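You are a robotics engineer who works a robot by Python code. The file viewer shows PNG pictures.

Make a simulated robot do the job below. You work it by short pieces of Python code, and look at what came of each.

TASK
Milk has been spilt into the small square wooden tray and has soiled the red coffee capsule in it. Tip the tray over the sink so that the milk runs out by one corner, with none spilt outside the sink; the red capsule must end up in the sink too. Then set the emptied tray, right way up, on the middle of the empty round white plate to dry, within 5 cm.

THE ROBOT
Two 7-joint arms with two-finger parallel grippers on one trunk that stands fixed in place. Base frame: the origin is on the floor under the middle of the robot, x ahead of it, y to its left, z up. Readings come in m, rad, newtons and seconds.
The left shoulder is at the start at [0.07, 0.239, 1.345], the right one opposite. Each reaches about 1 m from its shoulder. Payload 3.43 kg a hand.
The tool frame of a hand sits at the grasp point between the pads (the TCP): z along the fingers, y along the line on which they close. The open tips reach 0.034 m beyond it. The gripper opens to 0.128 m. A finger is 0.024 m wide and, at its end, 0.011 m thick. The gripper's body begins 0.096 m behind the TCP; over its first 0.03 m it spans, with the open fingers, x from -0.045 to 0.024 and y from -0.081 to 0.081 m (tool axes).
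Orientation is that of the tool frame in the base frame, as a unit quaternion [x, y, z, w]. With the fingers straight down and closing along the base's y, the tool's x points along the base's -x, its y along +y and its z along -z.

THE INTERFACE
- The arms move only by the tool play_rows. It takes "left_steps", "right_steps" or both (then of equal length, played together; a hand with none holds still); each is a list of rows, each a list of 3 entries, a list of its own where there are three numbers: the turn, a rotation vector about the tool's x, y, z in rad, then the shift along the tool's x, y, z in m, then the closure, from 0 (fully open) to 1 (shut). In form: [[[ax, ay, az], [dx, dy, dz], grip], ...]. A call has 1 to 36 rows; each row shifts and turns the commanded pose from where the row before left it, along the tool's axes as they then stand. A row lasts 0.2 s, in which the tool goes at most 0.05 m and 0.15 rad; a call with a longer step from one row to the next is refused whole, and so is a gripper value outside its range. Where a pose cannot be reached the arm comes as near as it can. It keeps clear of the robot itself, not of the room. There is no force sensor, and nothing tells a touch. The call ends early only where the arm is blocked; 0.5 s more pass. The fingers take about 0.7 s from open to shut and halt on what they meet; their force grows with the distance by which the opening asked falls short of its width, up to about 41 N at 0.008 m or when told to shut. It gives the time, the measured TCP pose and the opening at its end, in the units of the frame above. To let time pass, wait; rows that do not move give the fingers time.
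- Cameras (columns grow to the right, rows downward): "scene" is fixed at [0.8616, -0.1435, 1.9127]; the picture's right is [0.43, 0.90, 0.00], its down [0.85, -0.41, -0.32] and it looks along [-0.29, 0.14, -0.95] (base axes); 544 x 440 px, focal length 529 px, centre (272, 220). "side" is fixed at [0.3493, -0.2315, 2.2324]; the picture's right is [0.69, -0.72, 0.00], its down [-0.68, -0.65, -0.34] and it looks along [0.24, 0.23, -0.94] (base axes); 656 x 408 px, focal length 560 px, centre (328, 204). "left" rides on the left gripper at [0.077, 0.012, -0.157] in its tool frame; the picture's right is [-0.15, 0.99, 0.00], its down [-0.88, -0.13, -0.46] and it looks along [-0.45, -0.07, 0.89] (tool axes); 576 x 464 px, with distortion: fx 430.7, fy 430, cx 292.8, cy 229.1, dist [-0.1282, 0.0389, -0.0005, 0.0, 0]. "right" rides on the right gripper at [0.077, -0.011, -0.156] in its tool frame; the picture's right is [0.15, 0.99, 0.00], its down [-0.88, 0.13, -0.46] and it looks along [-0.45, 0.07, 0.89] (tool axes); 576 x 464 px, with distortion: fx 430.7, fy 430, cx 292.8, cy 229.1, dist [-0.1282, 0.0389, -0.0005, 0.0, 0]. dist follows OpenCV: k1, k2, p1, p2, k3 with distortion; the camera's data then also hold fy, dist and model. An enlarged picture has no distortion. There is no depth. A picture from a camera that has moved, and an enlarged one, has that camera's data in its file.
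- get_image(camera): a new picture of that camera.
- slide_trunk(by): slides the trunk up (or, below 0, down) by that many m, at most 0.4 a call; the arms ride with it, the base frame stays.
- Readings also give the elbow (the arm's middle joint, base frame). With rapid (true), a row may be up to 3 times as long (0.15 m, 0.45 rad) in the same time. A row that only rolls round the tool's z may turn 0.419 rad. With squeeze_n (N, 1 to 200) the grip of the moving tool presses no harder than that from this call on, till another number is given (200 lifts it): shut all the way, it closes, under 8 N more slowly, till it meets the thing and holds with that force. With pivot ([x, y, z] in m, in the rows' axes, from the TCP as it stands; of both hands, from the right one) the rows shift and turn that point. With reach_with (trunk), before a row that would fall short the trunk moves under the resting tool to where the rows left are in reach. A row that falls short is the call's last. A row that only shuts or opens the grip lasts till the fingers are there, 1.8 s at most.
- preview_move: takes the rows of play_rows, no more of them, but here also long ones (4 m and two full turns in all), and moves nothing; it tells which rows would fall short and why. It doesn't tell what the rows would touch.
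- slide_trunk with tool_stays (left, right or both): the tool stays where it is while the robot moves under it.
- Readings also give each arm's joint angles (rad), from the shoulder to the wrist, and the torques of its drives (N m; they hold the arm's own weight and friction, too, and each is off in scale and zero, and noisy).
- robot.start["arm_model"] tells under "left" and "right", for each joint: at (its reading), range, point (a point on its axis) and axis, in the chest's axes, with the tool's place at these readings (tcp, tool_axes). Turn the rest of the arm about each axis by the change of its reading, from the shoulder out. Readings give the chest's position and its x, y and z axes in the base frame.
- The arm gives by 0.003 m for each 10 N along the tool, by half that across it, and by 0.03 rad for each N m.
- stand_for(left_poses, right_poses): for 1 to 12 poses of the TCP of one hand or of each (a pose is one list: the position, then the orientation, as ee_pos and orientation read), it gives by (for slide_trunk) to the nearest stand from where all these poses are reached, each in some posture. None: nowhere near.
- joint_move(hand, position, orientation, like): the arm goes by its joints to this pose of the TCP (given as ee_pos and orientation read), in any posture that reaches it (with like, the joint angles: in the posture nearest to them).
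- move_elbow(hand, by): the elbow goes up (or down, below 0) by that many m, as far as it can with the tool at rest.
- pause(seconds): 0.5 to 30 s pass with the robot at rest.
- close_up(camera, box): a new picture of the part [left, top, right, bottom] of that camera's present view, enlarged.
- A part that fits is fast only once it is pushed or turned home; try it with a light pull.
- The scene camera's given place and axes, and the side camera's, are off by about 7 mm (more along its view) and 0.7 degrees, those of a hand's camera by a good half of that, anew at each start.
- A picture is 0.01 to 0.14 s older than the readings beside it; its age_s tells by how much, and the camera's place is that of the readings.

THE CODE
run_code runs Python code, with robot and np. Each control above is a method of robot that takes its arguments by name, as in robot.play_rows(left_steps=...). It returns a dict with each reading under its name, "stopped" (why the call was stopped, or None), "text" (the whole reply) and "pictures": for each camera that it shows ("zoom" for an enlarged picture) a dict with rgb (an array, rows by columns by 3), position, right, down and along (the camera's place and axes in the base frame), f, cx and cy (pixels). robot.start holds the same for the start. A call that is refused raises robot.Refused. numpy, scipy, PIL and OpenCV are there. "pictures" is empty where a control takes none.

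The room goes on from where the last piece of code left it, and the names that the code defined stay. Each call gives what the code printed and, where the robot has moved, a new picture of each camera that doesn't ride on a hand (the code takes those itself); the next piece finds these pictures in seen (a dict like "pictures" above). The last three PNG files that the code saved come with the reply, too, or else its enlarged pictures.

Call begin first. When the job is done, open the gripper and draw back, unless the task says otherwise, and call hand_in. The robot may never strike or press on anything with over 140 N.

Request:
begin()

```text
The code runs in /workdir/runs/start0.
t: 0.0
left_ee_pos: [0.4868, 0.1887, 1.2362]
left_orientation: [-0.001, 1.0, -0.001, 0.0]
left_gripper_width: 0.128
left_joint angles: [1.738, 0.756, -1.393, 2.133, -1.311, 1.749, -1.73]
left_joint torques: [23.0, -2.99, 8.42, -1.68, 0.04, 0.28, -0.13]
left_elbow: [0.3985, 0.5092, 1.4082]
right_ee_pos: [0.5286, -0.29, 1.2224]
right_orientation: [-0.001, 1.0, 0.0, -0.001]
right_gripper_width: 0.1279
right_joint angles: [1.653, 0.937, -1.344, 2.014, -1.4, 1.812, -2.037]
right_joint torques: [18.74, -0.94, 8.6, -2.19, 0.03, -0.03, 0.02]
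right_elbow: [0.3472, -0.5651, 1.3764]
trunk travel left (down, up): [-0.825, 0.115]
chest position: [0.0052, -0.0003, 1.3452]
chest axes: [[1.0, 0.0, -0.0039], [0.0, 1.0, 0.0003], [0.0039, -0.0003, 1.0]]
at 0 s; pictures: scene, side
```

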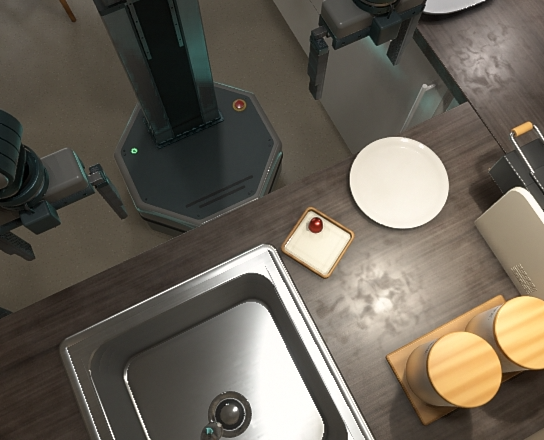

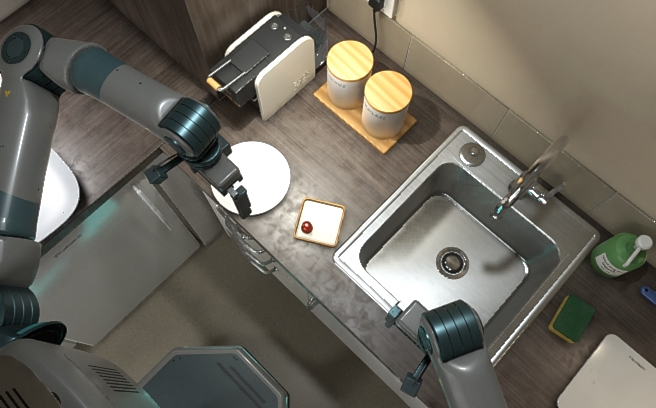

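```python
print(robot.start.keys())
for k,v in robot.start.items():
    if k not in('pictures','text'): print(k,v)
for c,p in robot.start['pictures'].items():
    print(c,{k:v for k,v in p.items() if k!='rgb'})
z1=robot.close_up(camera='scene',box=[270,195,370,290])
z2=robot.close_up(camera='side',box=[275,180,365,260])
print(z1['text']); print(z2['text'])
```

```text
dict_keys(['stopped', 'text', 't', 'left_ee_pos', 'left_orientation', 'left_gripper_width', 'left_joint angles', 'left_joint torques', 'left_elbow', 'right_ee_pos', 'right_orientation', 'right_gripper_width', 'right_joint angles', 'right_joint torques', 'right_elbow', 'trunk travel left (down, up)', 'chest position', 'chest axes', 'pictures', 'arm_model'])
stopped None
t 0.0
left_ee_pos [0.4868, 0.1887, 1.2362]
left_orientation [-0.001, 1.0, -0.001, 0.0]
left_gripper_width 0.128
left_joint angles [1.738, 0.756, -1.393, 2.133, -1.311, 1.749, -1.73]
left_joint torques [23.0, -2.99, 8.42, -1.68, 0.04, 0.28, -0.13]
left_elbow [0.3985, 0.5092, 1.4082]
right_ee_pos [0.5286, -0.29, 1.2224]
right_orientation [-0.001, 1.0, 0.0, -0.001]
right_gripper_width 0.1279
right_joint angles [1.653, 0.937, -1.344, 2.014, -1.4, 1.812, -2.037]
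right_joint torques [18.74, -0.94, 8.6, -2.19, 0.03, -0.03, 0.02]
right_elbow [0.3472, -0.5651, 1.3764]
trunk travel left (down, up) [-0.825, 0.115]
chest position [0.0052, -0.0003, 1.3452]
chest axes [[1.0, 0.0, -0.0039], [0.0, 1.0, 0.0003], [0.0039, -0.0003, 1.0]]
arm_model {'left': {'at': [1.73905, 0.75573, -1.39312, 2.13244, -1.31039, 1.74917, -1.7291], 'range': [[-1.15192, 2.96706], [-0.40143, 2.56563], [-2.56563, 2.56563], [0.03491, 2.51327], [-2.86234, 2.86234], [-2.00713, 2.00713], [-3.00197, 3.00197]], 'point': [[0.0647, 0.1638, 0.0006], [0.0647, 0.2399, 0.0005], [0.1569, 0.328, 0.0165], [0.3926, 0.5103, 0.0633], [0.4402, 0.4122, 0.0911], [0.4758, 0.1898, 0.1321], [0.4761, 0.1898, 0.0771]], 'axis': [[0.0, -1.0, 0.0003], [-0.1714, 0.0003, 0.9852], [-0.717, -0.6859, -0.1245], [0.2881, -0.1289, -0.9489], [-0.1553, 0.9715, -0.1792], [0.9872, 0.1591, 0.0068], [-0.007, 0.0006, 1.0]], 'slides': [False, False, False, False, False, False, False], 'tcp': [0.4774, 0.1897, -0.1039], 'tool_axes': [[-1.0, -0.0014, -0.007], [-0.0014, 1.0, -0.0006], [0.007, -0.0006, -1.0]]}, 'right': {'at': [1.6523, 0.93672, -1.34355, 2.01428, -1.39993, 1.81165, -2.03697], 'range': [[-1.15192, 2.96706], [-0.40143, 2.56563], [-2.56563, 2.56563], [0.03491, 2.51327], [-2.86234, 2.86234], [-2.00713, 2.00713], [-3.00197, 3.00197]], 'point': [[0.0647, -0.1628, 0.0007], [0.0647, -0.239, 0.0007], [0.1406, -0.3425, 0.0072], [0.3425, -0.5652, 0.032], [0.4175, -0.4875, 0.0635], [0.5172, -0.289, 0.1188], [0.5176, -0.289, 0.0638]], 'axis': [[0.0, -1.0, 0.0003], [0.0853, -0.0003, -0.9964], [0.5903, -0.8056, 0.0508], [-0.264, -0.1332, 0.9553], [0.4356, 0.8672, 0.2413], [-0.8929, 0.4502, -0.0059], [0.0066, -0.0001, -1.0]], 'slides': [False, False, False, False, False, False, False], 'tcp': [0.5188, -0.289, -0.1172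], 'tool_axes': [[-1.0, 0.0008, -0.0066], [0.0008, 1.0, -0.0001], [0.0066, -0.0001, -1.0]]}}
scene {'position': array([ 0.8616, -0.1435,  1.9127]), 'right': array([0.4325, 0.9017, 0.    ]), 'down': array([ 0.854 , -0.4096, -0.3209]), 'along': array([-0.2894,  0.1388, -0.9471]), 'f': 528.7, 'cx': 272.0, 'cy': 220.0, 'age_s': 0.048}
right {'position': array([ 0.4527, -0.2999,  1.3778]), 'right': array([-1.458e-01,  9.893e-01,  7.000e-04]), 'down': array([0.8812, 0.1297, 0.4547]), 'along': array([ 0.4498,  0.0669, -0.8906]), 'f': 430.7, 'cx': 292.8, 'cy': 229.1, 'fy': 430.0, 'dist': array([-0.1282,  0.0389, -0.0005,  0.    ,  0.    ]), 'model': 'radial', 'age_s': 0.045}
left {'position': array([0.41  , 0.1999, 1.3932]), 'right': array([1.456e-01, 9.893e-01, 2.000e-04]), 'down': array([ 0.8814, -0.1298,  0.4542]), 'along': array([ 0.4494, -0.0659, -0.8909]), 'f': 430.7, 'cx': 292.8, 'cy': 229.1, 'fy': 430.0, 'dist': array([-0.1282,  0.0389, -0.0005,  0.    ,  0.    ]), 'model': 'radial', 'age_s': 0.024}
side {'position': array([ 0.3493, -0.2315,  2.2324]), 'right': array([ 0.6918, -0.7221,  0.    ]), 'down': array([-0.6795, -0.651 , -0.3384]), 'along': array([ 0.2443,  0.2341, -0.941 ]), 'f': 560.5, 'cx': 328.0, 'cy': 204.0, 'age_s': 0.036}
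4.63 times; it has an f, cx and cy of its own
5.10 times; it has an f, cx and cy of its own
at 0 s; pictures: 002_zoom.png, 003_zoom.png
```

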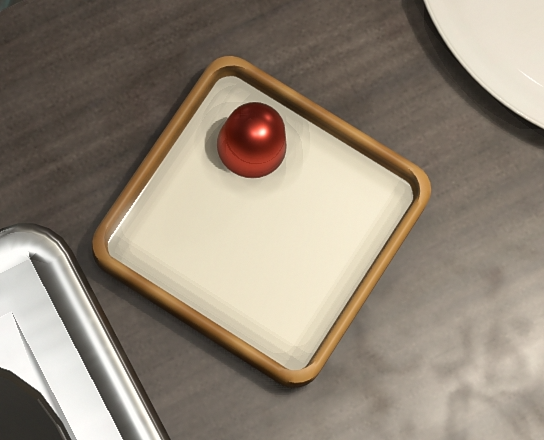

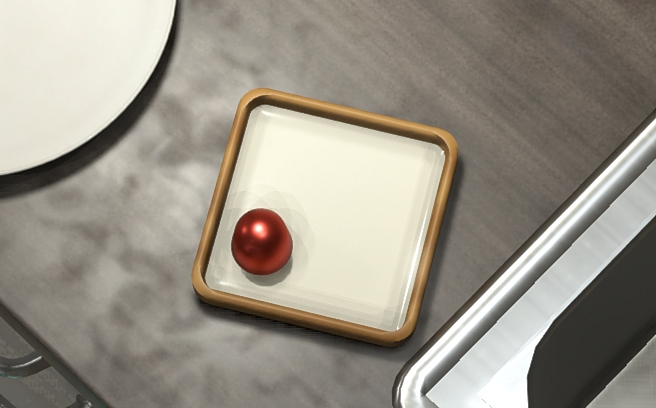

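```python
from PIL import Image
import cv2
from scipy.spatial.transform import Rotation as R
Z1=z1['pictures']['zoom'];Z2=z2['pictures']['zoom']
def ray(p,u,v):
    if 'dist' in p and p['dist'] is not None and np.any(p['dist']):
        K=np.array([[p['f'],0,p['cx']],[0,p.get('fy',p['f']),p['cy']],[0,0,1]])
        x,y=cv2.undistortPoints(np.array([[[u,v]]],float),K,np.array(p['dist']))[0,0]
    else:
        x=(u-p['cx'])/p['f'];y=(v-p['cy'])/p.get('fy',p['f'])
    d=p['along']+x*p['right']+y*p['down']
    return np.array(p['position']),d/np.linalg.norm(d)
def tri(*obs):
    A=np.zeros((3,3));b=np.zeros(3);rs=[]
    for p,u,v in obs:
        o,d=ray(p,u,v);M=np.eye(3)-np.outer(d,d);A+=M;b+=M@o;rs.append((o,M))
    X=np.linalg.solve(A,b)
    return X,[round(float(np.linalg.norm(M@(X-o))),4) for o,M in rs]
def atz(p,u,v,z):
    o,d=ray(p,u,v);return o+d*(z-o[2])/d[2]
def proj(p,X):
    d=np.array(X)-p['position'];x=d@p['right']/(d@p['along']);y=d@p['down']/(d@p['along'])
    if 'dist' in p and p['dist'] is not None:
        k1,k2,p1,p2,k3=p['dist'];r2=x*x+y*y;s=1+k1*r2+k2*r2*r2+k3*r2**3
        x,y=x*s+2*p1*x*y+p2*(r2+2*x*x),y*s+p1*(r2+2*y*y)+2*p2*x*y
    return np.array([p['cx']+p['f']*x,p['cy']+p.get('fy',p['f'])*y])
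np.set_printoptions(precision=4,suppress=True)
prs=[((226,63),(199,291)),((424,184),(254,95)),((302,377),(452,141)),((100,250),(402,337)),((252,138),(261,241))]
for a,b in prs: print(tri((Z1,*a),(Z2,*b)))
S=robot.start['pictures']
print('plate',tri((S['scene'],399,182),(S['side'],251,178)))
print('drain',tri((S['scene'],230,412),(S['side'],452,263)))
Image.fromarray(S['left']['rgb']).save('l.png');Image.fromarray(S['right']['rgb']).save('r.png')
```

```text
(array([0.5709, 0.0859, 0.9273]), [0.0065, 0.0065])
(array([0.6573, 0.1341, 0.9361]), [0.0064, 0.0064])
(array([0.7076, 0.0502, 0.9331]), [0.0059, 0.0059])
(array([0.6218, 0.0009, 0.9263]), [0.0065, 0.0065])
(array([0.6076, 0.0796, 0.9345]), [0.0071, 0.0071])
plate (array([0.6011, 0.2693, 0.9392]), [0.0068, 0.0068])
drain (array([ 0.8455, -0.2277,  0.7491]), [0.0052, 0.0052])
at 0 s; pictures: l.png, r.png
```

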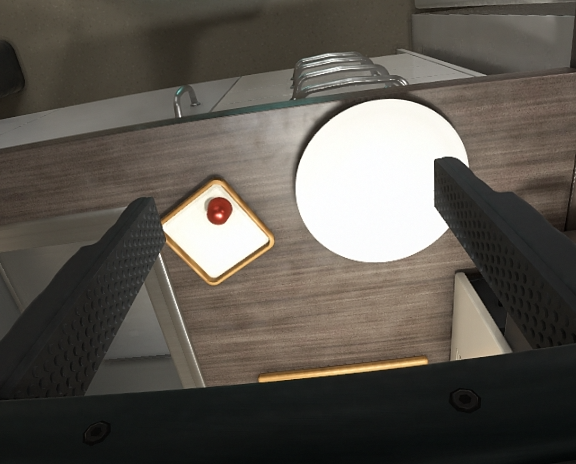

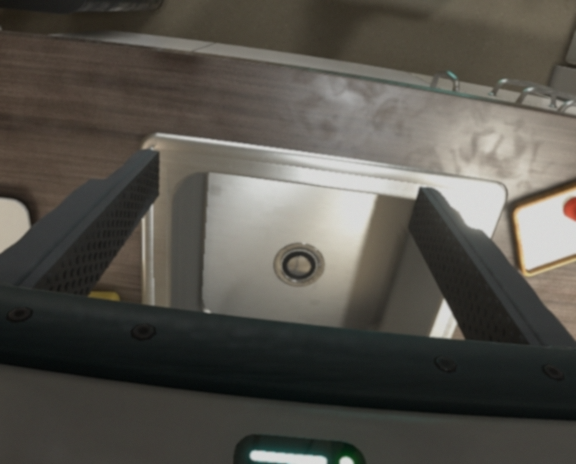

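```python
from scipy.spatial.transform import Slerp
last=robot.start
grip={'left':0.0,'right':0.0}
def pose(h,r=None):
    r=r or last
    return np.array(r[h+'_ee_pos']),R.from_quat(r[h+'_orientation'])
def rows_from(p0,R0,poses,g):
    rows=[];p,Rr=p0,R0
    for i,(pn,Rn) in enumerate(poses):
        rows.append([list(map(float,(Rr.inv()*Rn).as_rotvec())),list(map(float,Rr.inv().apply(pn-p))),float(g[i] if hasattr(g,'__len__') else g)])
        p,Rr=pn,Rn
    return rows
def mj(t): return 10*t**3-15*t**4+6*t**5
def line(p0,R0,p1,R1,n,prof=mj):
    rv=(R0.inv()*R1).as_rotvec()
    return [(p0+(p1-p0)*prof((i+1)/n),R0*R.from_rotvec(rv*prof((i+1)/n))) for i in range(n)]
def show(r,h='left'):
    print('t',r['t'],'stopped',r['stopped'],'pos',r[h+'_ee_pos'],'q',r[h+'_orientation'],'w',r[h+'_gripper_width'],'\n  j',r[h+'_joint angles'],'elbow',r[h+'_elbow'],'chest',r['chest position'])
def play(h,rows,**kw):
    global last
    for i in range(0,len(rows),36):
        last=robot.play_rows(**{h+'_steps':rows[i:i+36]},**kw)
        if last['stopped']: print(last['text']);break
    return last
def goto(h,p1,R1=None,n=None,g=None,v=0.03,w=0.1,**kw):
    p0,R0=pose(h);p1=np.array(p1,float);R1=R1 if R1 is not None else R0
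    if g is not None: grip[h]=g
    if n is None: n=int(max(3,np.ceil(1.9*max(np.linalg.norm(p1-p0)/v,(R0.inv()*R1).magnitude()/w))))
    r=play(h,rows_from(p0,R0,line(p0,R0,p1,R1,n),grip[h]),**kw);show(r,h);return r
DOWN=R.from_quat([0,1,0,0])
def Rz(d): return R.from_euler('z',d,degrees=True)
def Ry(d): return R.from_euler('y',d,degrees=True)
def Rx(d): return R.from_euler('x',d,degrees=True)
views=[]
def snap(cam='left',name=None):
    r=robot.get_image(camera=cam);p=r['pictures'][cam]
    if name: Image.fromarray(p['rgb']).save(name)
    return p
goto('left',[0.60,0.07,1.07],DOWN)
V1=snap('left','v1.png');views.append((V1,pose('left')))
print({k:v for k,v in V1.items() if k!='rgb'})
```

```text
t 4.2 stopped None pos [0.5991, 0.0705, 1.0707] q [-0.001, 1.0, -0.001, -0.001] w 0.128 
  j [1.475, 0.426, -1.548, 1.724, -1.663, 1.566, -1.843] elbow [0.4704, 0.3854, 1.3141] chest [0.0059, -0.0017, 1.3521]
{'position': array([0.5234, 0.0821, 1.2276]), 'right': array([0.1444, 0.9895, 0.0008]), 'down': array([ 0.8813, -0.1289,  0.4546]), 'along': array([ 0.45  , -0.0649, -0.8907]), 'f': 430.7, 'cx': 292.8, 'cy': 229.1, 'fy': 430.0, 'dist': array([-0.1282,  0.0389, -0.0005,  0.    ,  0.    ]), 'model': 'radial', 'age_s': 0.041}
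at 4 s; pictures: scene, side, v1.png
```

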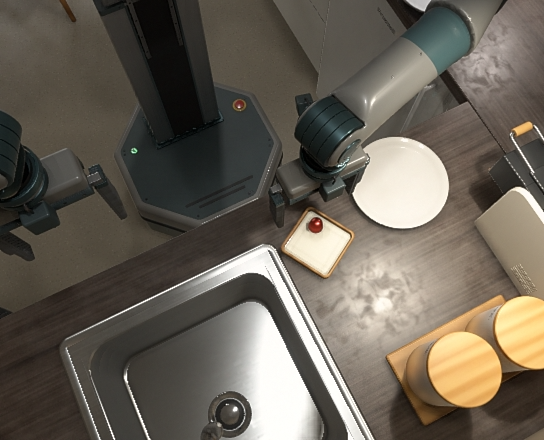

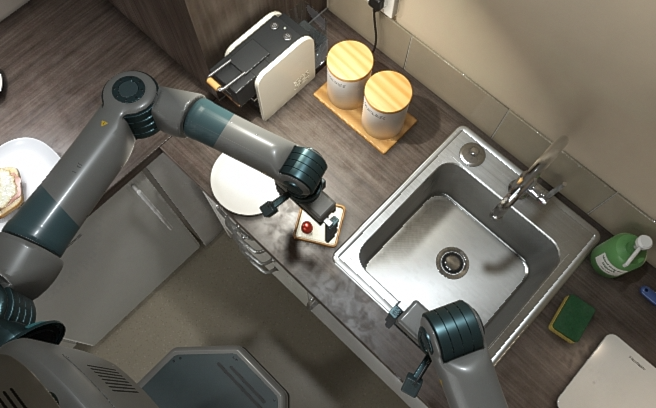

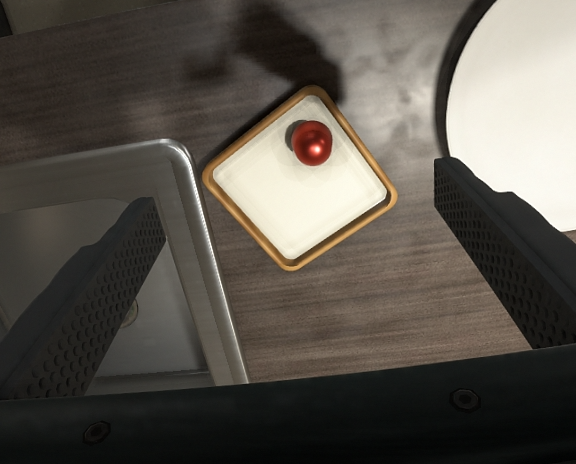

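```python
V1z=robot.close_up(camera='left',box=[180,70,420,290])['pictures']['zoom']
Image.fromarray(V1z['rgb']).save('v1z.png')
c0=np.array([0.64,0.068,0.93])
Rb=Rz(29)*Ry(-30)*DOWN
print(Rb.as_matrix())
goto('left',c0+Rb.apply([0,0,-0.12])+[0,0,0.01],Rb)
V2=snap('left','v2.png');views.append((V2,pose('left')))
```

```text
[[-0.7574 -0.4848  0.4373]
 [-0.4199  0.8746  0.2424]
 [-0.5     0.     -0.866 ]]
t 7.3 stopped None pos [0.5878, 0.039, 1.0448] q [-0.242, 0.935, 0.066, 0.252] w 0.128 
  j [1.45, 0.258, -1.714, 1.937, -2.173, 1.765, -0.953] elbow [0.4891, 0.3154, 1.2989] chest [0.0057, -0.0021, 1.3521]
at 7 s; pictures: scene, side, v1z.png, v2.png
```

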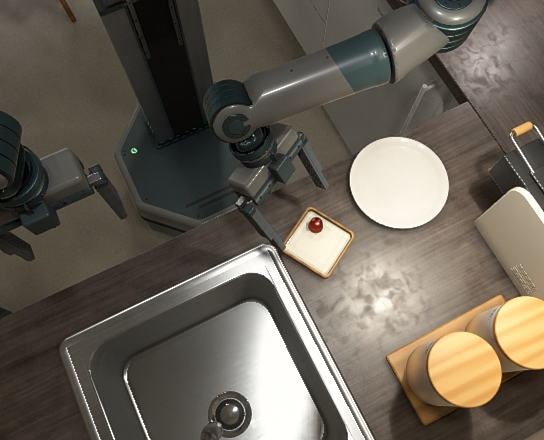

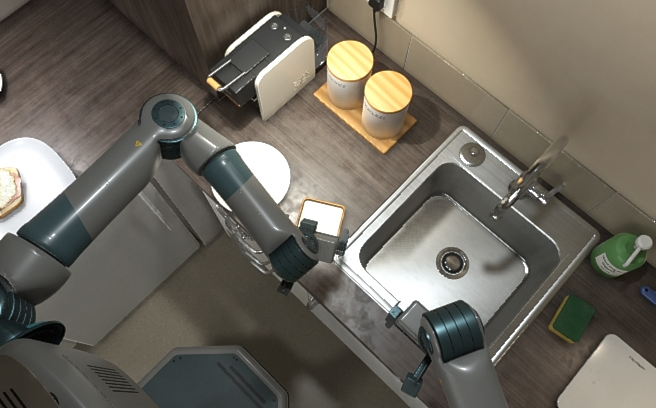

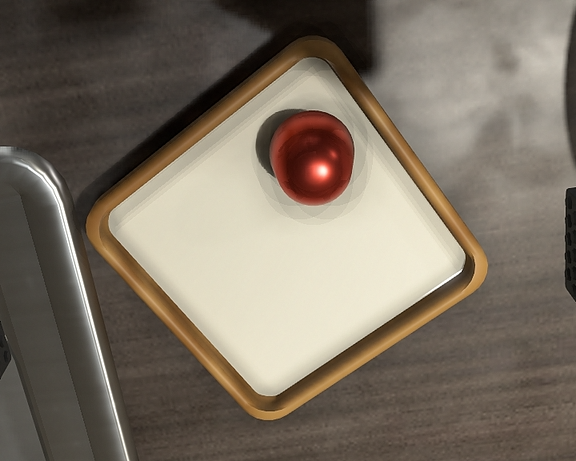

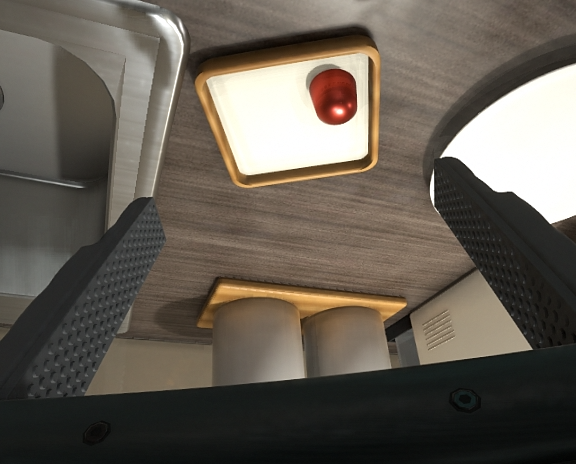

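```python
V2z=robot.close_up(camera='left',box=[180,20,400,200])['pictures']['zoom']
Image.fromarray(V2z['rgb']).save('v2z.png')
goto('left',[0.60,0.07,1.07],DOWN)
Rb=Rz(-61)*Ry(-15)*DOWN
goto('left',c0+Rb.apply([0.01,0,-0.10])+[0,0,0.0],Rb)
V3=snap('left','v3.png');views.append((V3,pose('left')))
V3z=robot.close_up(camera='left',box=[170,40,410,240])['pictures']['zoom']
Image.fromarray(V3z['rgb']).save('v3z.png')
```

```text
t 10.4 stopped None pos [0.5996, 0.0705, 1.0698] q [0.001, 1.0, -0.001, 0.002] w 0.128 
  j [1.48, 0.428, -1.559, 1.724, -1.663, 1.552, -1.847] elbow [0.4738, 0.3882, 1.3132] chest [0.006, -0.0017, 1.3521]
t 14.8 stopped None pos [0.623, 0.0995, 1.0247] q [0.502, 0.855, -0.064, 0.111] w 0.128 
  j [1.393, 0.595, -1.58, 1.791, -1.78, 1.241, -2.995] elbow [0.4372, 0.4515, 1.2848] chest [0.0059, -0.0013, 1.3521]
at 15 s; pictures: scene, side, v2z.png, v3.png, v3z.png
```

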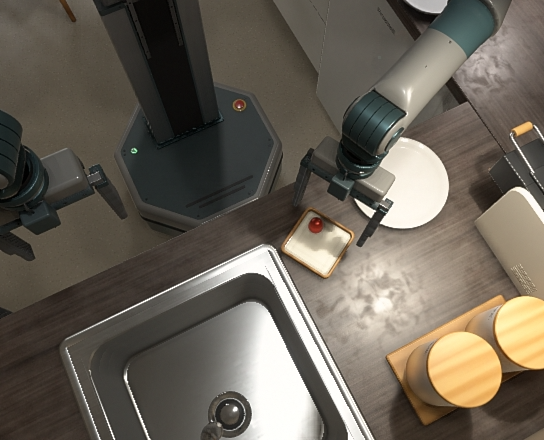

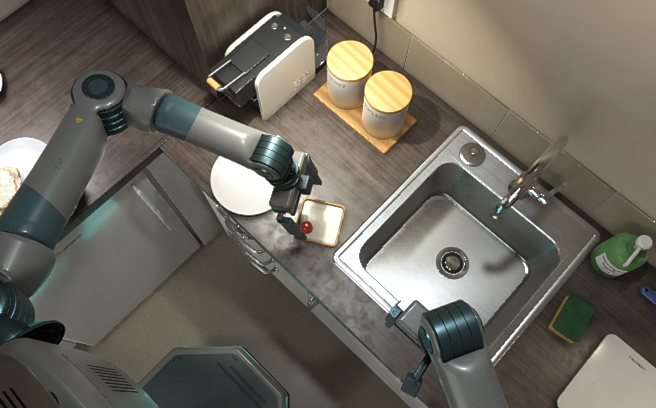

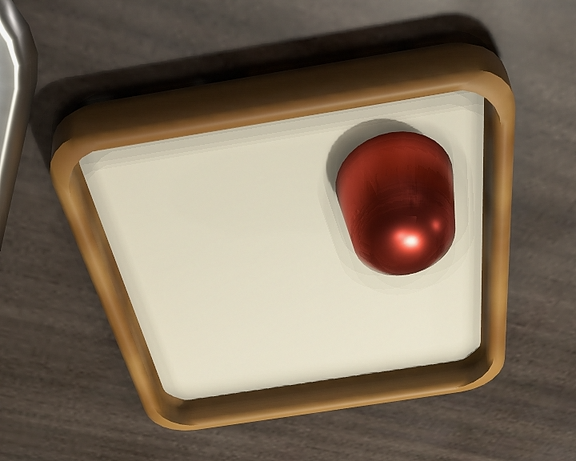

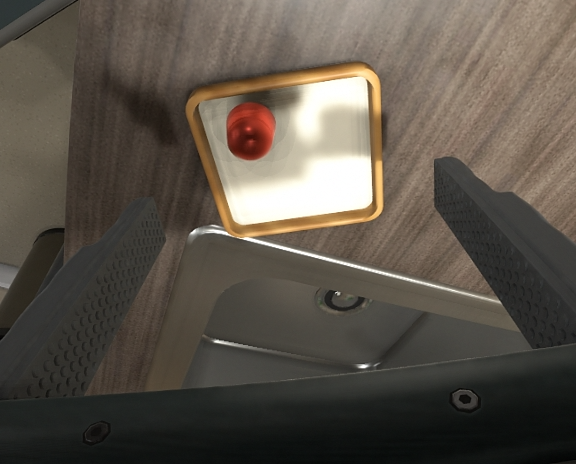

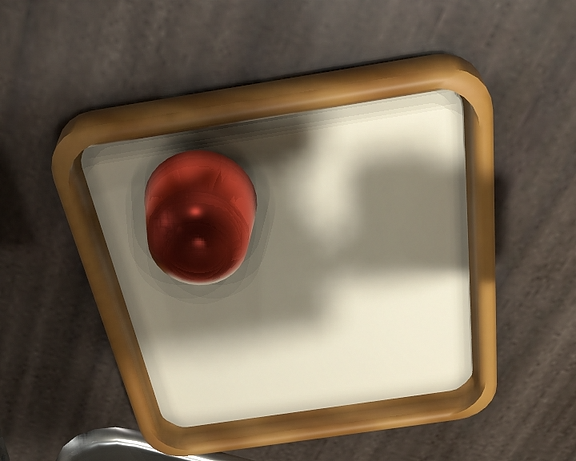

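```python
prs={'A':((317,43),(497,82),(66,152)),'B':((479,265),(493,377),(480,86)),'C':((268,412),(164,421),(482,406)),'D':((94,226),(64,160),(166,444))}
for k,(a,b,c) in prs.items(): print(k,tri((V1z,*a),(V2z,*b),(V3z,*c)))
sift=cv2.SIFT_create(contrastThreshold=0.005)
cl=cv2.createCLAHE(3.0,(6,6))
# orthorectify views on plane z
def ortho(p,z,x0=0.48,x1=0.90,y0=-0.10,y1=0.42,res=0.0006):
    xs=np.arange(x0,x1,res);ys=np.arange(y0,y1,res)
    X,Y=np.meshgrid(xs,ys,indexing='ij')
    d=np.stack([X,Y,np.full_like(X,z)],-1)-p['position']
    w=d@p['along'];x=d@p['right']/w;y=d@p['down']/w
    if p.get('dist') is not None:
        k1,k2,p1,p2,k3=p['dist'];r2=x*x+y*y;s=1+k1*r2+k2*r2*r2
        x,y=x*s+2*p1*x*y+p2*(r2+2*x*x),y*s+p1*(r2+2*y*y)+2*p2*x*y
    return cv2.remap(p['rgb'],(p['cx']+p['f']*x).astype('f4'),(p['cy']+p.get('fy',p['f'])*y).astype('f4'),cv2.INTER_CUBIC)
V0=S['left']
O=[ortho(p,0.92) for p in (V0,V1,V2,V3)]
Image.fromarray(np.vstack([np.hstack(O[:2]),np.hstack(O[2:])])).save('o.png')
```

```text
A (array([0.5694, 0.0893, 0.9273]), [0.0018, 0.0021, 0.0013])
B (array([0.6573, 0.1398, 0.9285]), [0.0003, 0.002, 0.002])
C (array([0.7079, 0.0512, 0.9276]), [0.0026, 0.002, 0.0019])
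D (array([0.6208, 0.0016, 0.9265]), [0.002, 0.0012, 0.0011])
at 15 s; pictures: o.png
```

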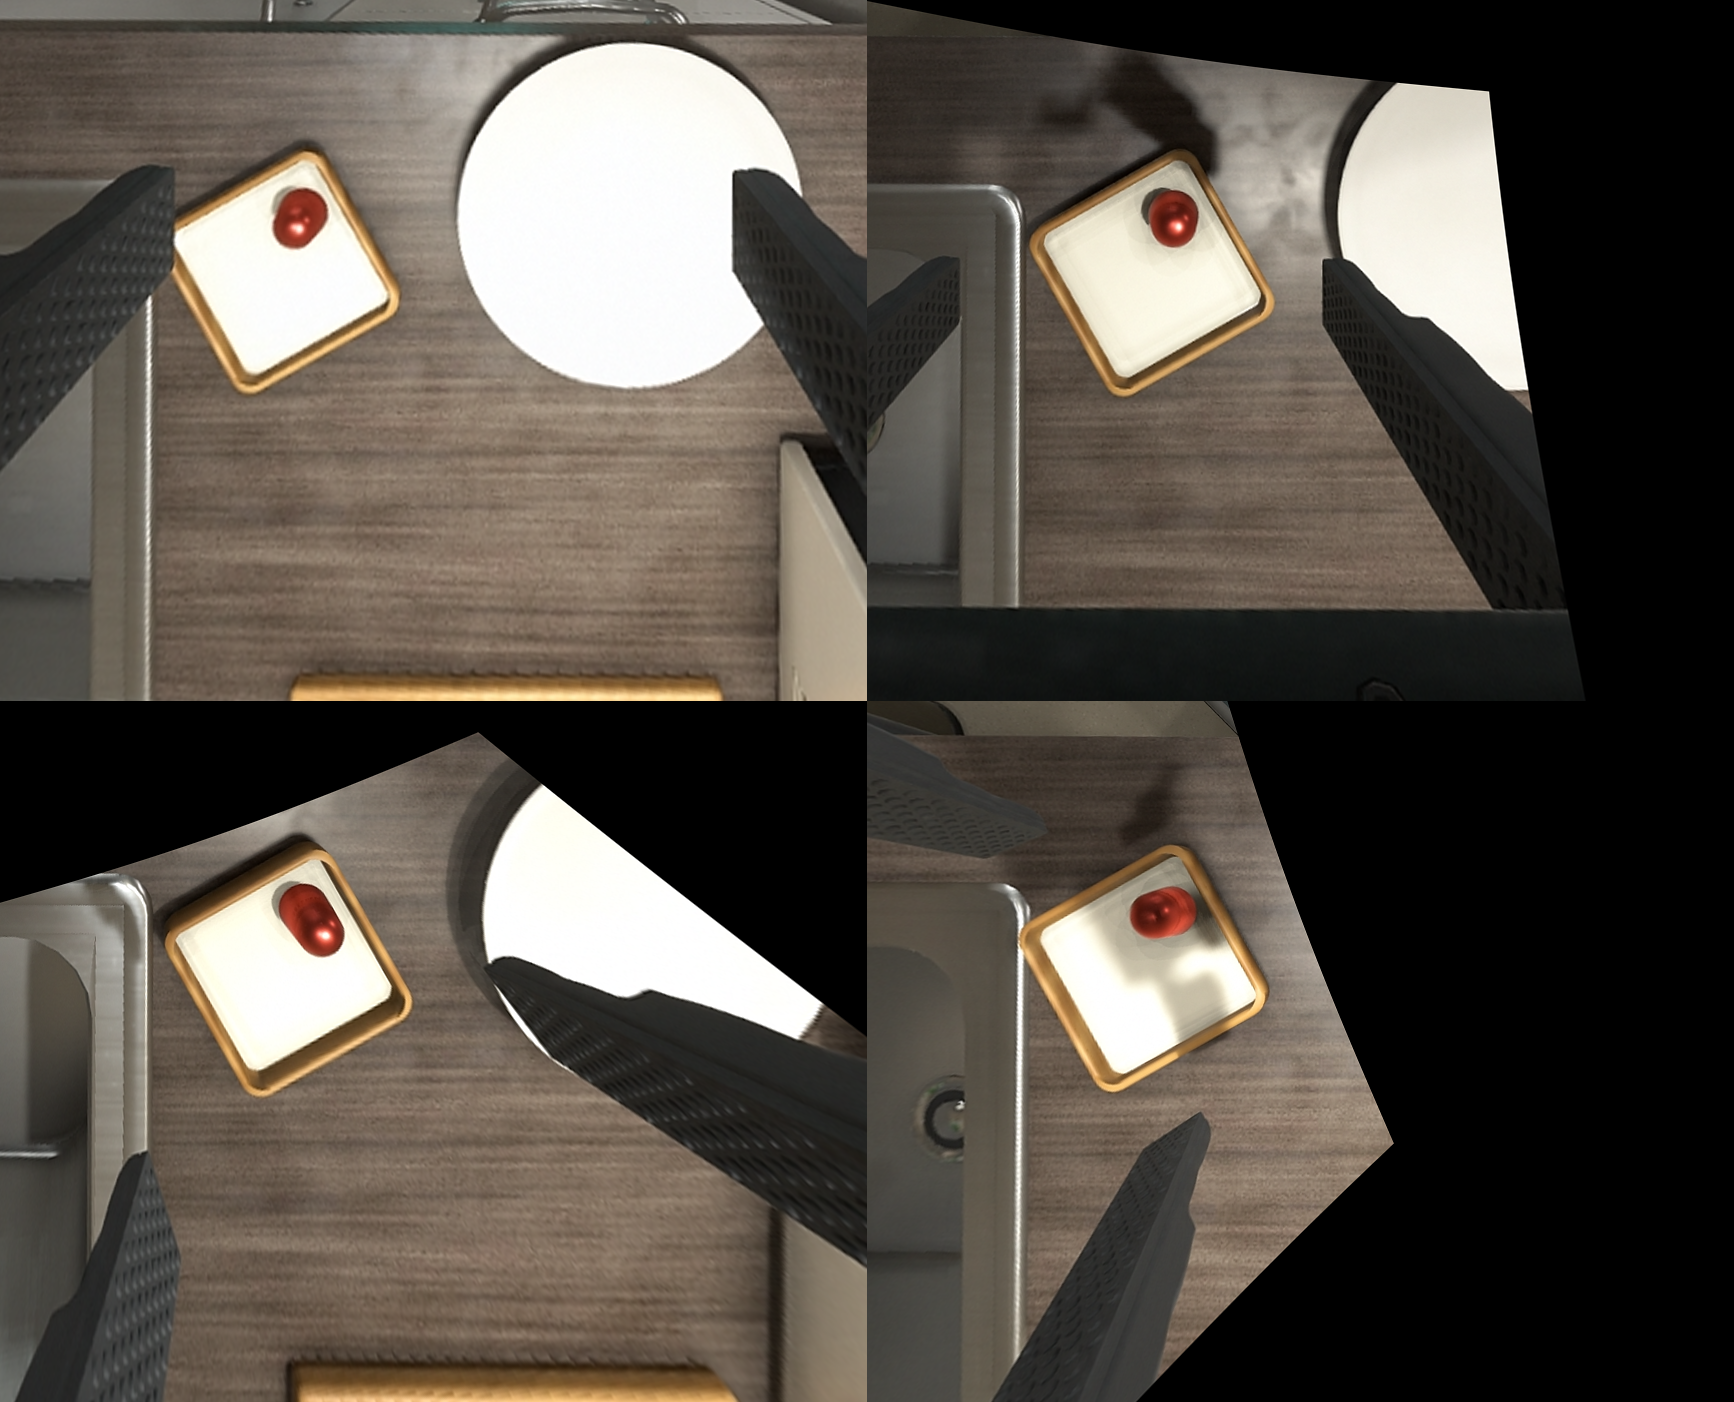

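```python
from scipy.optimize import least_squares, minimize
def corr(p,T,m):
    # m: 3 rot (tool axes), 3 trans (tool axes)
    tp,tR=T;dR=tR*R.from_rotvec(m[:3])*tR.inv()
    q=dict(p)
    for k in('right','down','along'): q[k]=dR.apply(p[k])
    q['position']=p['position']+tR.apply(m[3:6]);return q
TV=[pose('left',robot.start)]+[v[1] for v in views]
VV=[V0,V1,V2,V3]
res=0.0006
def hp(im):
    g=cv2.cvtColor(im,cv2.COLOR_RGB2GRAY).astype('f4');g=np.log(g+5)
    return cv2.GaussianBlur(g,(0,0),1.2)-cv2.GaussianBlur(g,(0,0),6)
def matches(m,z,sr=22,th=0.6):
    C=[corr(p,T,m) for p,T in zip(VV,TV)]
    O=[ortho(p,z) for p in C];H=[hp(o) for o in O]
    def ok(o,i,j,h):
        a=o[i-h:i+h,j-h:j+h].astype(float)
        g=a.mean(-1)
        return g.min()>40 and g.max()<200 and np.percentile(a[...,0]-a[...,2],3)>4 and (a[...,0]-a[...,2]).max()<45
    out=[];h=28
    for a,b in[(1,0),(1,2),(1,3),(2,3),(0,2),(0,3)]:
        for i in range(h+sr,700-h-sr,24):
            for j in range(h+sr,860-h-sr,24):
                if not(ok(O[a],i,j,h+4) and ok(O[b],i,j,h+4)):continue
                c=cv2.matchTemplate(H[b][i-h-sr:i+h+sr,j-h-sr:j+h+sr],H[a][i-h:i+h,j-h:j+h],cv2.TM_CCOEFF_NORMED)
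                _,mx,_,(dj,di)=cv2.minMaxLoc(c)
                if mx<th or di in(0,2*sr) or dj in(0,2*sr):continue
                sdi=0.5*(c[di-1,dj]-c[di+1,dj])/(c[di-1,dj]-2*mx+c[di+1,dj]);sdj=0.5*(c[di,dj-1]-c[di,dj+1])/(c[di,dj-1]-2*mx+c[di,dj+1])
                Xa=[0.48+i*res,-0.10+j*res,z];Xb=[0.48+(i+di+sdi-sr)*res,-0.10+(j+dj+sdj-sr)*res,z]
                out.append((a,b,proj(C[a],Xa),proj(C[b],Xb),mx))
    return out
m=np.zeros(6);zc=0.91
for it in range(3):
    M=matches(m,zc,sr=22 if it==0 else 10)
    from collections import Counter
    print(Counter((a,b) for a,b,*_ in M))
    def f(x):
        C=[corr(p,T,x) for p,T in zip(VV,TV)]
        r=[(atz(C[a],*ua,x[6])-atz(C[b],*ub,x[6]))[:2]/0.0005 for a,b,ua,ub,_ in M]
        return np.r_[np.ravel(r),x[:3]/0.005,x[3:6]/0.003]
    s=least_squares(f,np.r_[m,zc],loss='soft_l1',x_scale=0.01);m=s.x[:6];zc=s.x[6]
    print(s.x,np.median(np.abs(s.fun))*0.5,'mm')
for k,(a,b,c) in prs.items(): print(k,tri((corr(V1z,TV[1],m),*a),(corr(V2z,TV[2],m),*b),(corr(V3z,TV[3],m),*c)))
```

```text
Counter({(0, 2): 198, (1, 0): 106, (1, 2): 94, (0, 3): 37, (2, 3): 31, (1, 3): 28})
[-0.0021 -0.0061 -0.0065  0.0045 -0.0007  0.0151  0.9033] 0.33776318167720587 mm
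Counter({(0, 2): 212, (1, 0): 101, (1, 2): 89, (0, 3): 30, (2, 3): 27, (1, 3): 24})
[-0.0016 -0.006  -0.0065  0.0042 -0.0006  0.0151  0.9036] 0.3274582937101336 mm
Counter({(0, 2): 212, (1, 0): 102, (1, 2): 89, (0, 3): 32, (2, 3): 27, (1, 3): 24})
[-0.0016 -0.0059 -0.0067  0.0042 -0.0006  0.015   0.9035] 0.3137387385775958 mm
A (array([0.5692, 0.0896, 0.9169]), [0.0015, 0.0001, 0.0015])
B (array([0.6552, 0.1399, 0.9184]), [0.0026, 0.0004, 0.0025])
C (array([0.7056, 0.053 , 0.9177]), [0.0021, 0.0011, 0.0015])
D (array([0.6202, 0.0038, 0.9167]), [0.0012, 0.0007, 0.0005])
at 15 s; pictures: none, as the robot has not moved
```

```python
F1=robot.close_up(camera='left',box=[100,170,200,250])['pictures']['zoom']
F2=robot.close_up(camera='left',box=[400,135,500,215])['pictures']['zoom']
tp,tR=pose('left')
ims=[]
for F,sg in((F1,-1),(F2,1)):
    im=np.clip((F['rgb']/255.)**0.6*255,0,255).astype('u1').copy()
    for mm,col in((np.zeros(6),(255,0,0)),(m,(0,255,0))):
        C=corr(F,(tp,tR),mm)
        for x in(-0.012,0,0.012):
            u=proj(C,tp+tR.apply([x,sg*0.064,0.034]));cv2.circle(im,tuple(int(round(a)) for a in u),3,col,-1)
    ims.append(im)
Image.fromarray(np.hstack(ims)).save('f.png')
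```

```text
at 15 s; pictures: f.png
```

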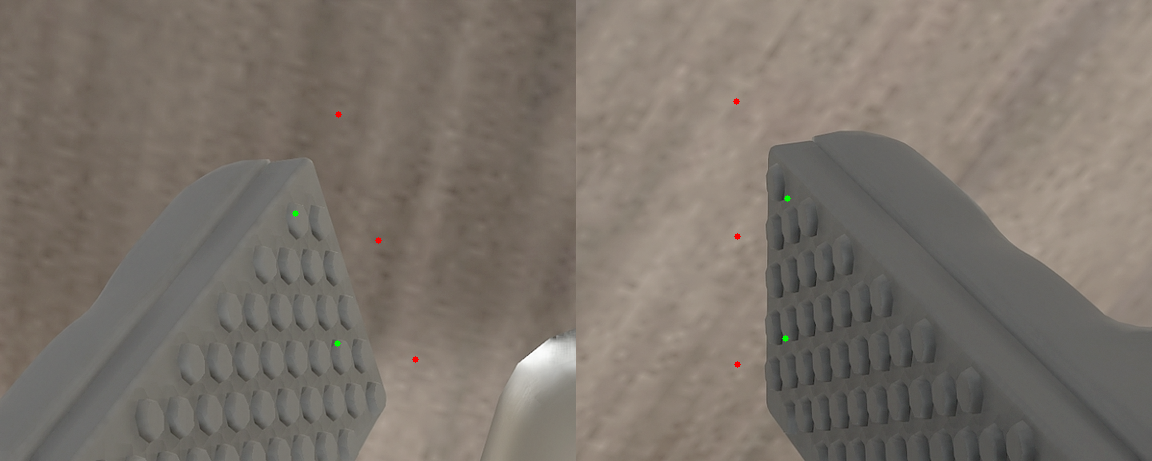

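```python
FT=[(F1,(0.012,-1),(311,157)),(F1,(-0.012,-1),(387,405)),(F2,(0.012,1),(193,145)),(F2,(-0.012,1),(190,405))]
def f(x):
    C=[corr(p,T,x) for p,T in zip(VV,TV)]
    r=[(atz(C[a],*ua,x[6])-atz(C[b],*ub,x[6]))[:2]/0.003 for a,b,ua,ub,_ in M]
    ft=[(proj(corr(F,TV[3],x),TV[3][0]+TV[3][1].apply([np.sign(a)*x[9],sg*x[7],x[8]]))-u)/3 for F,(a,sg),u in FT]
    tr=[]
    for k,(a,b,c) in prs.items():
        tr+=list(np.array(tri((corr(V1z,TV[1],x),*a),(corr(V2z,TV[2],x),*b),(corr(V3z,TV[3],x),*c))[1])*0)
    return np.r_[np.ravel(r),np.ravel(ft),x[:3]/0.005,x[3:6]/0.004,(x[7]-0.0643)/0.0004,(x[8]-0.034)/0.0007,(x[9]-0.012)/0.001]
s=least_squares(f,np.r_[m,zc,0.064,0.034,0.012],loss='soft_l1',x_scale=0.01);m=s.x[:6];zc=s.x[6]
print(s.x,np.median(np.abs(s.fun[:-17]))*3,'mm',s.fun[-17:])
for k,(a,b,c) in prs.items(): print(k,tri((corr(V1z,TV[1],m),*a),(corr(V2z,TV[2],m),*b),(corr(V3z,TV[3],m),*c)))
```

```text
[ 0.0011 -0.0038 -0.0045  0.0016 -0.0001  0.0137  0.9063  0.0644  0.0398
  0.0118] 0.4722472104514986 mm [-0.2953  0.5037  0.5933 -0.4028 -0.0672  0.1419  0.1846  1.2879  0.225
 -0.7507 -0.9025  0.4098 -0.0213  3.436   0.322   8.2528 -0.2247]
A (array([0.5701, 0.0892, 0.9204]), [0.0009, 0.0004, 0.0013])
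B (array([0.6555, 0.1388, 0.9218]), [0.002, 0.0005, 0.0022])
C (array([0.7054, 0.0525, 0.9211]), [0.0019, 0.0011, 0.0013])
D (array([0.6205, 0.0039, 0.9201]), [0.0007, 0.0005, 0.0002])
at 15 s; pictures: none, as the robot has not moved
```

```python
def f2(x):
    r=f(np.r_[x[:8],0.034,x[8]]);return r
s=least_squares(f2,np.r_[m,zc,0.064,0.012],x_scale=0.01,loss='soft_l1',f_scale=2);m=s.x[:6];zc=s.x[6]
print(s.x,np.median(np.abs(s.fun[:-17]))*3,'mm',s.fun[-17:])
Cz=[corr(V1z,TV[1],m),corr(V2z,TV[2],m),corr(V3z,TV[3],m)]
P={}
for k,(a,b,c) in prs.items():
    P[k],e=tri((Cz[0],*a),(Cz[1],*b),(Cz[2],*c));print(k,P[k],e)
ct=np.mean(list(P.values()),0);e1=P['B']-P['A']+P['C']-P['D'];e2=P['D']-P['A']+P['C']-P['B']
print(ct,np.degrees(np.arctan2(e1[1],e1[0])),np.degrees(np.arctan2(e2[1],e2[0])))
def rsq(h,r,n=8):
    pts=[]
    for k,(sx,sy) in enumerate([(1,1),(-1,1),(-1,-1),(1,-1)]):
        for a in np.linspace(0,np.pi/2,n)+k*np.pi/2: pts.append([sx*(h-r)+r*np.cos(a),sy*(h-r)+r*np.sin(a)])
    return np.array(pts)
def draw(p,pts,im,col):
    u=np.array([proj(p,X) for X in pts]);cv2.polylines(im,[np.round(u*16).astype(np.int32)],True,col,1,cv2.LINE_AA,4)
yaw=30.0
ims=[]
for p in Cz:
    im=np.clip((p['rgb']/255.)**0.7*255,0,255).astype('u1').copy()
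    for z,col in((ct[2]-0.001,(0,255,0)),(zc,(255,0,0))):
        q=rsq(0.055,0.009);pts=Rz(yaw).apply(np.c_[q,np.zeros(len(q))])+[ct[0],ct[1],z];draw(p,pts,im,col)
    ims.append(im)
Image.fromarray(np.hstack(ims)).save('t.png')
a=robot.close_up(camera='scene',box=[130,350,290,440])['pictures']['zoom'];b=robot.close_up(camera='side',box=[440,110,600,290])['pictures']['zoom']
FZ=(a,b)
Image.fromarray(a['rgb']).save('fa.png');Image.fromarray(b['rgb']).save('fb.png')
```

```text
[ 0.0029 -0.001  -0.005  -0.0002  0.      0.0111  0.9083  0.0634  0.0116] 0.751213658482408 mm [-0.5288  0.4637  0.2404 -0.3871  0.3319  0.6128  0.5867  1.8484  0.5832
 -0.2095 -1.0072 -0.0476  0.0059  2.7633 -2.3532  0.     -0.4383]
A [0.5704 0.0887 0.9233] [0.0006, 0.0008, 0.0011]
B [0.6558 0.1383 0.9244] [0.0015, 0.0008, 0.002]
C [0.7056 0.0521 0.9237] [0.002, 0.0012, 0.0012]
D [0.6209 0.0035 0.9228] [0.0007, 0.0005, 0.0004]
[0.6382 0.0707 0.9235] 30.00285850648402 -59.65897142867417
at 15 s; pictures: t.png, fa.png, fb.png
```

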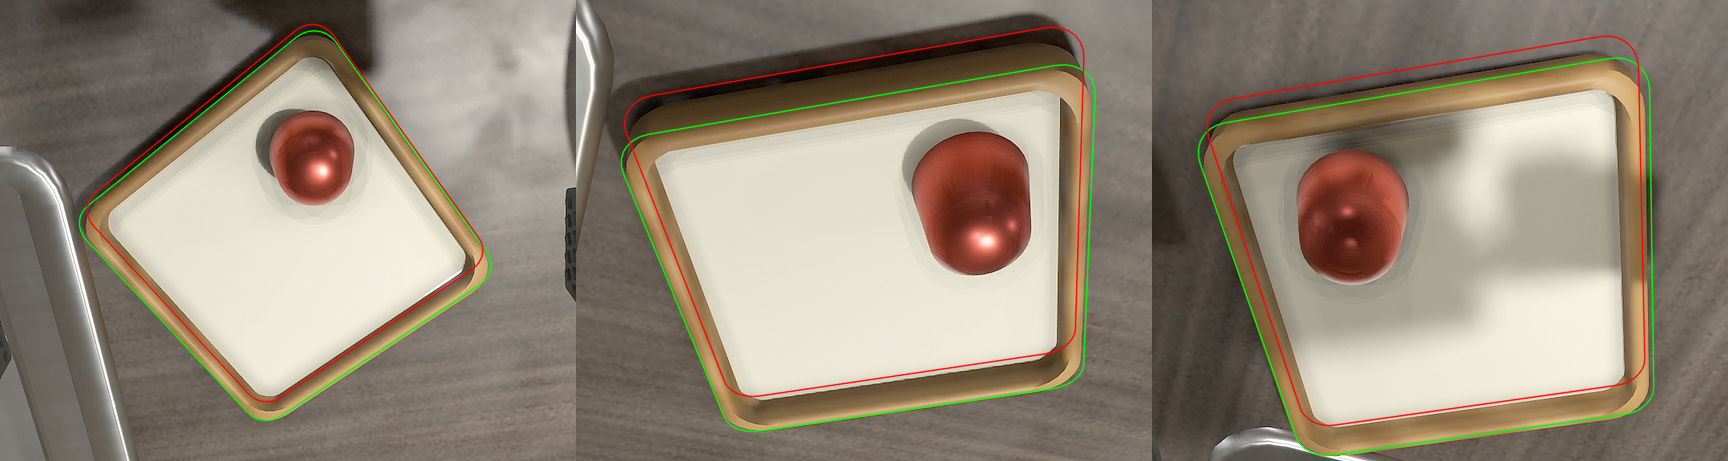

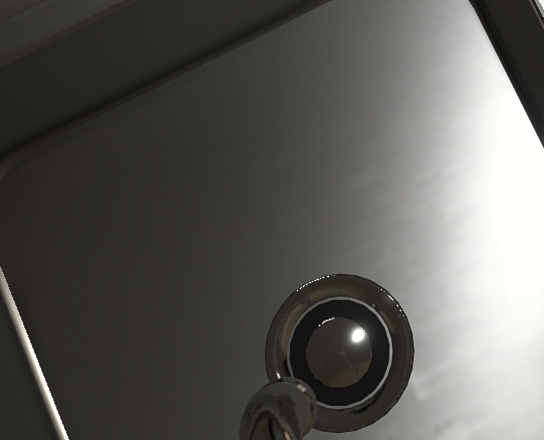

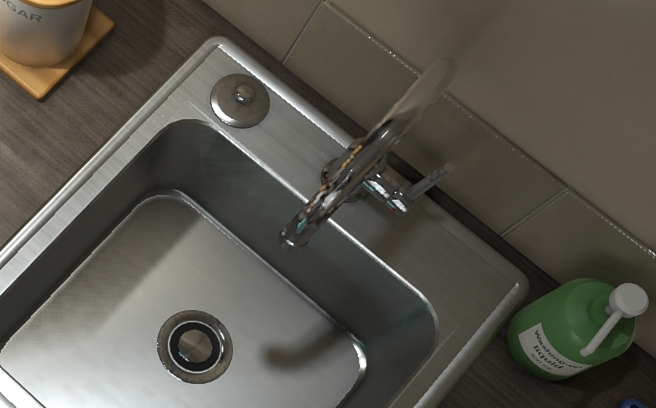

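```python
print('spout',tri((FZ[0],280,398),(FZ[1],290,238)))
for u in[(445,160),(563,245),(485,335),(352,252)]: print('side sink',atz(S['side'],*u,0.912))
for u in[(268,272),(84,355),(170,308),(305,355)]: print('scene sink',atz(S['scene'],*u,0.912))
print('tray chk',atz(S['side'],320,222,0.9235),atz(S['scene'],318,242.5,0.9235))
# plate outline from hand views
def edge_pts(p,seed,th=215):
    g=p['rgb'].min(-1)
    n,lab=cv2.connectedComponents((g>th).astype('u1'));mk=(lab==lab[seed[1],seed[0]]).astype('u1')
    c=max(cv2.findContours(mk,cv2.RETR_EXTERNAL,cv2.CHAIN_APPROX_NONE)[0],key=len)[:,0]
    return c
C=[corr(p,T,m) for p,T in zip(VV,TV)]
E=[(C[0],[u for u in edge_pts(V0,(380,180),190) if u[0]<425][::5]),(C[1],[u for u in edge_pts(V1,(520,100),180) if 3<u[1]<140 and u[0]<500][::5]),(C[2],[u for u in edge_pts(V2,(540,130),190) if u[1]<150 and 440<u[0]<570][::5])]
def fp(x): return [np.linalg.norm(atz(p,*u,x[2])[:2]-x[:2])-x[3] for p,U in E for u in U]
sp=least_squares(fp,[0.6,0.27,0.93,0.1],loss='soft_l1',f_scale=0.001);print('plate',sp.x,np.abs(sp.fun).mean())
AM=robot.start['arm_model']
def fk(h,q,chest=(0.0055,-0.001,1.352)):
    a=AM[h];Rr=R.identity();t=np.zeros(3);pts=[];axs=[]
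    for i in range(7):
        p=np.array(a['point'][i]);ax=np.array(a['axis'][i]);ax=ax/np.linalg.norm(ax)
        pts.append(Rr.apply(p)+t+chest);axs.append(Rr.apply(ax))
        Ri=R.from_rotvec(ax*(q[i]-a['at'][i]))
        t=t+Rr.apply(p-Ri.apply(p));Rr=Rr*Ri
    return Rr.apply(a['tcp'])+t+chest,Rr*R.from_matrix(np.array(a['tool_axes']).T),np.array(pts),np.array(axs)
p_,R_,_,_=fk('left',last['left_joint angles']);print(p_,R_.as_quat(),pose('left')[0],pose('left')[1].as_quat())
```

```text
spout (array([ 0.8583, -0.2286,  1.131 ]), [0.0052, 0.0052])
side sink [ 0.9876 -0.0373  0.912 ]
side sink [ 1.0119 -0.3905  0.912 ]
side sink [ 0.7108 -0.3872  0.912 ]
side sink [ 0.643  -0.0308  0.912 ]
scene sink [ 0.6482 -0.0497  0.912 ]
scene sink [ 0.6427 -0.422   0.912 ]
scene sink [ 0.6309 -0.2469  0.912 ]
scene sink [ 0.8185 -0.0555  0.912 ]
tray chk [0.6416 0.0758 0.9235] [0.6398 0.0622 0.9235]
plate [0.6015 0.2747 0.928  0.0985] 0.00044947745130137446
[0.6194 0.0981 1.0301] [ 0.5034  0.8541 -0.063   0.1142] [0.623  0.0995 1.0247] [ 0.5021  0.8552 -0.064   0.111 ]
at 15 s; pictures: none, as the robot has not moved
```

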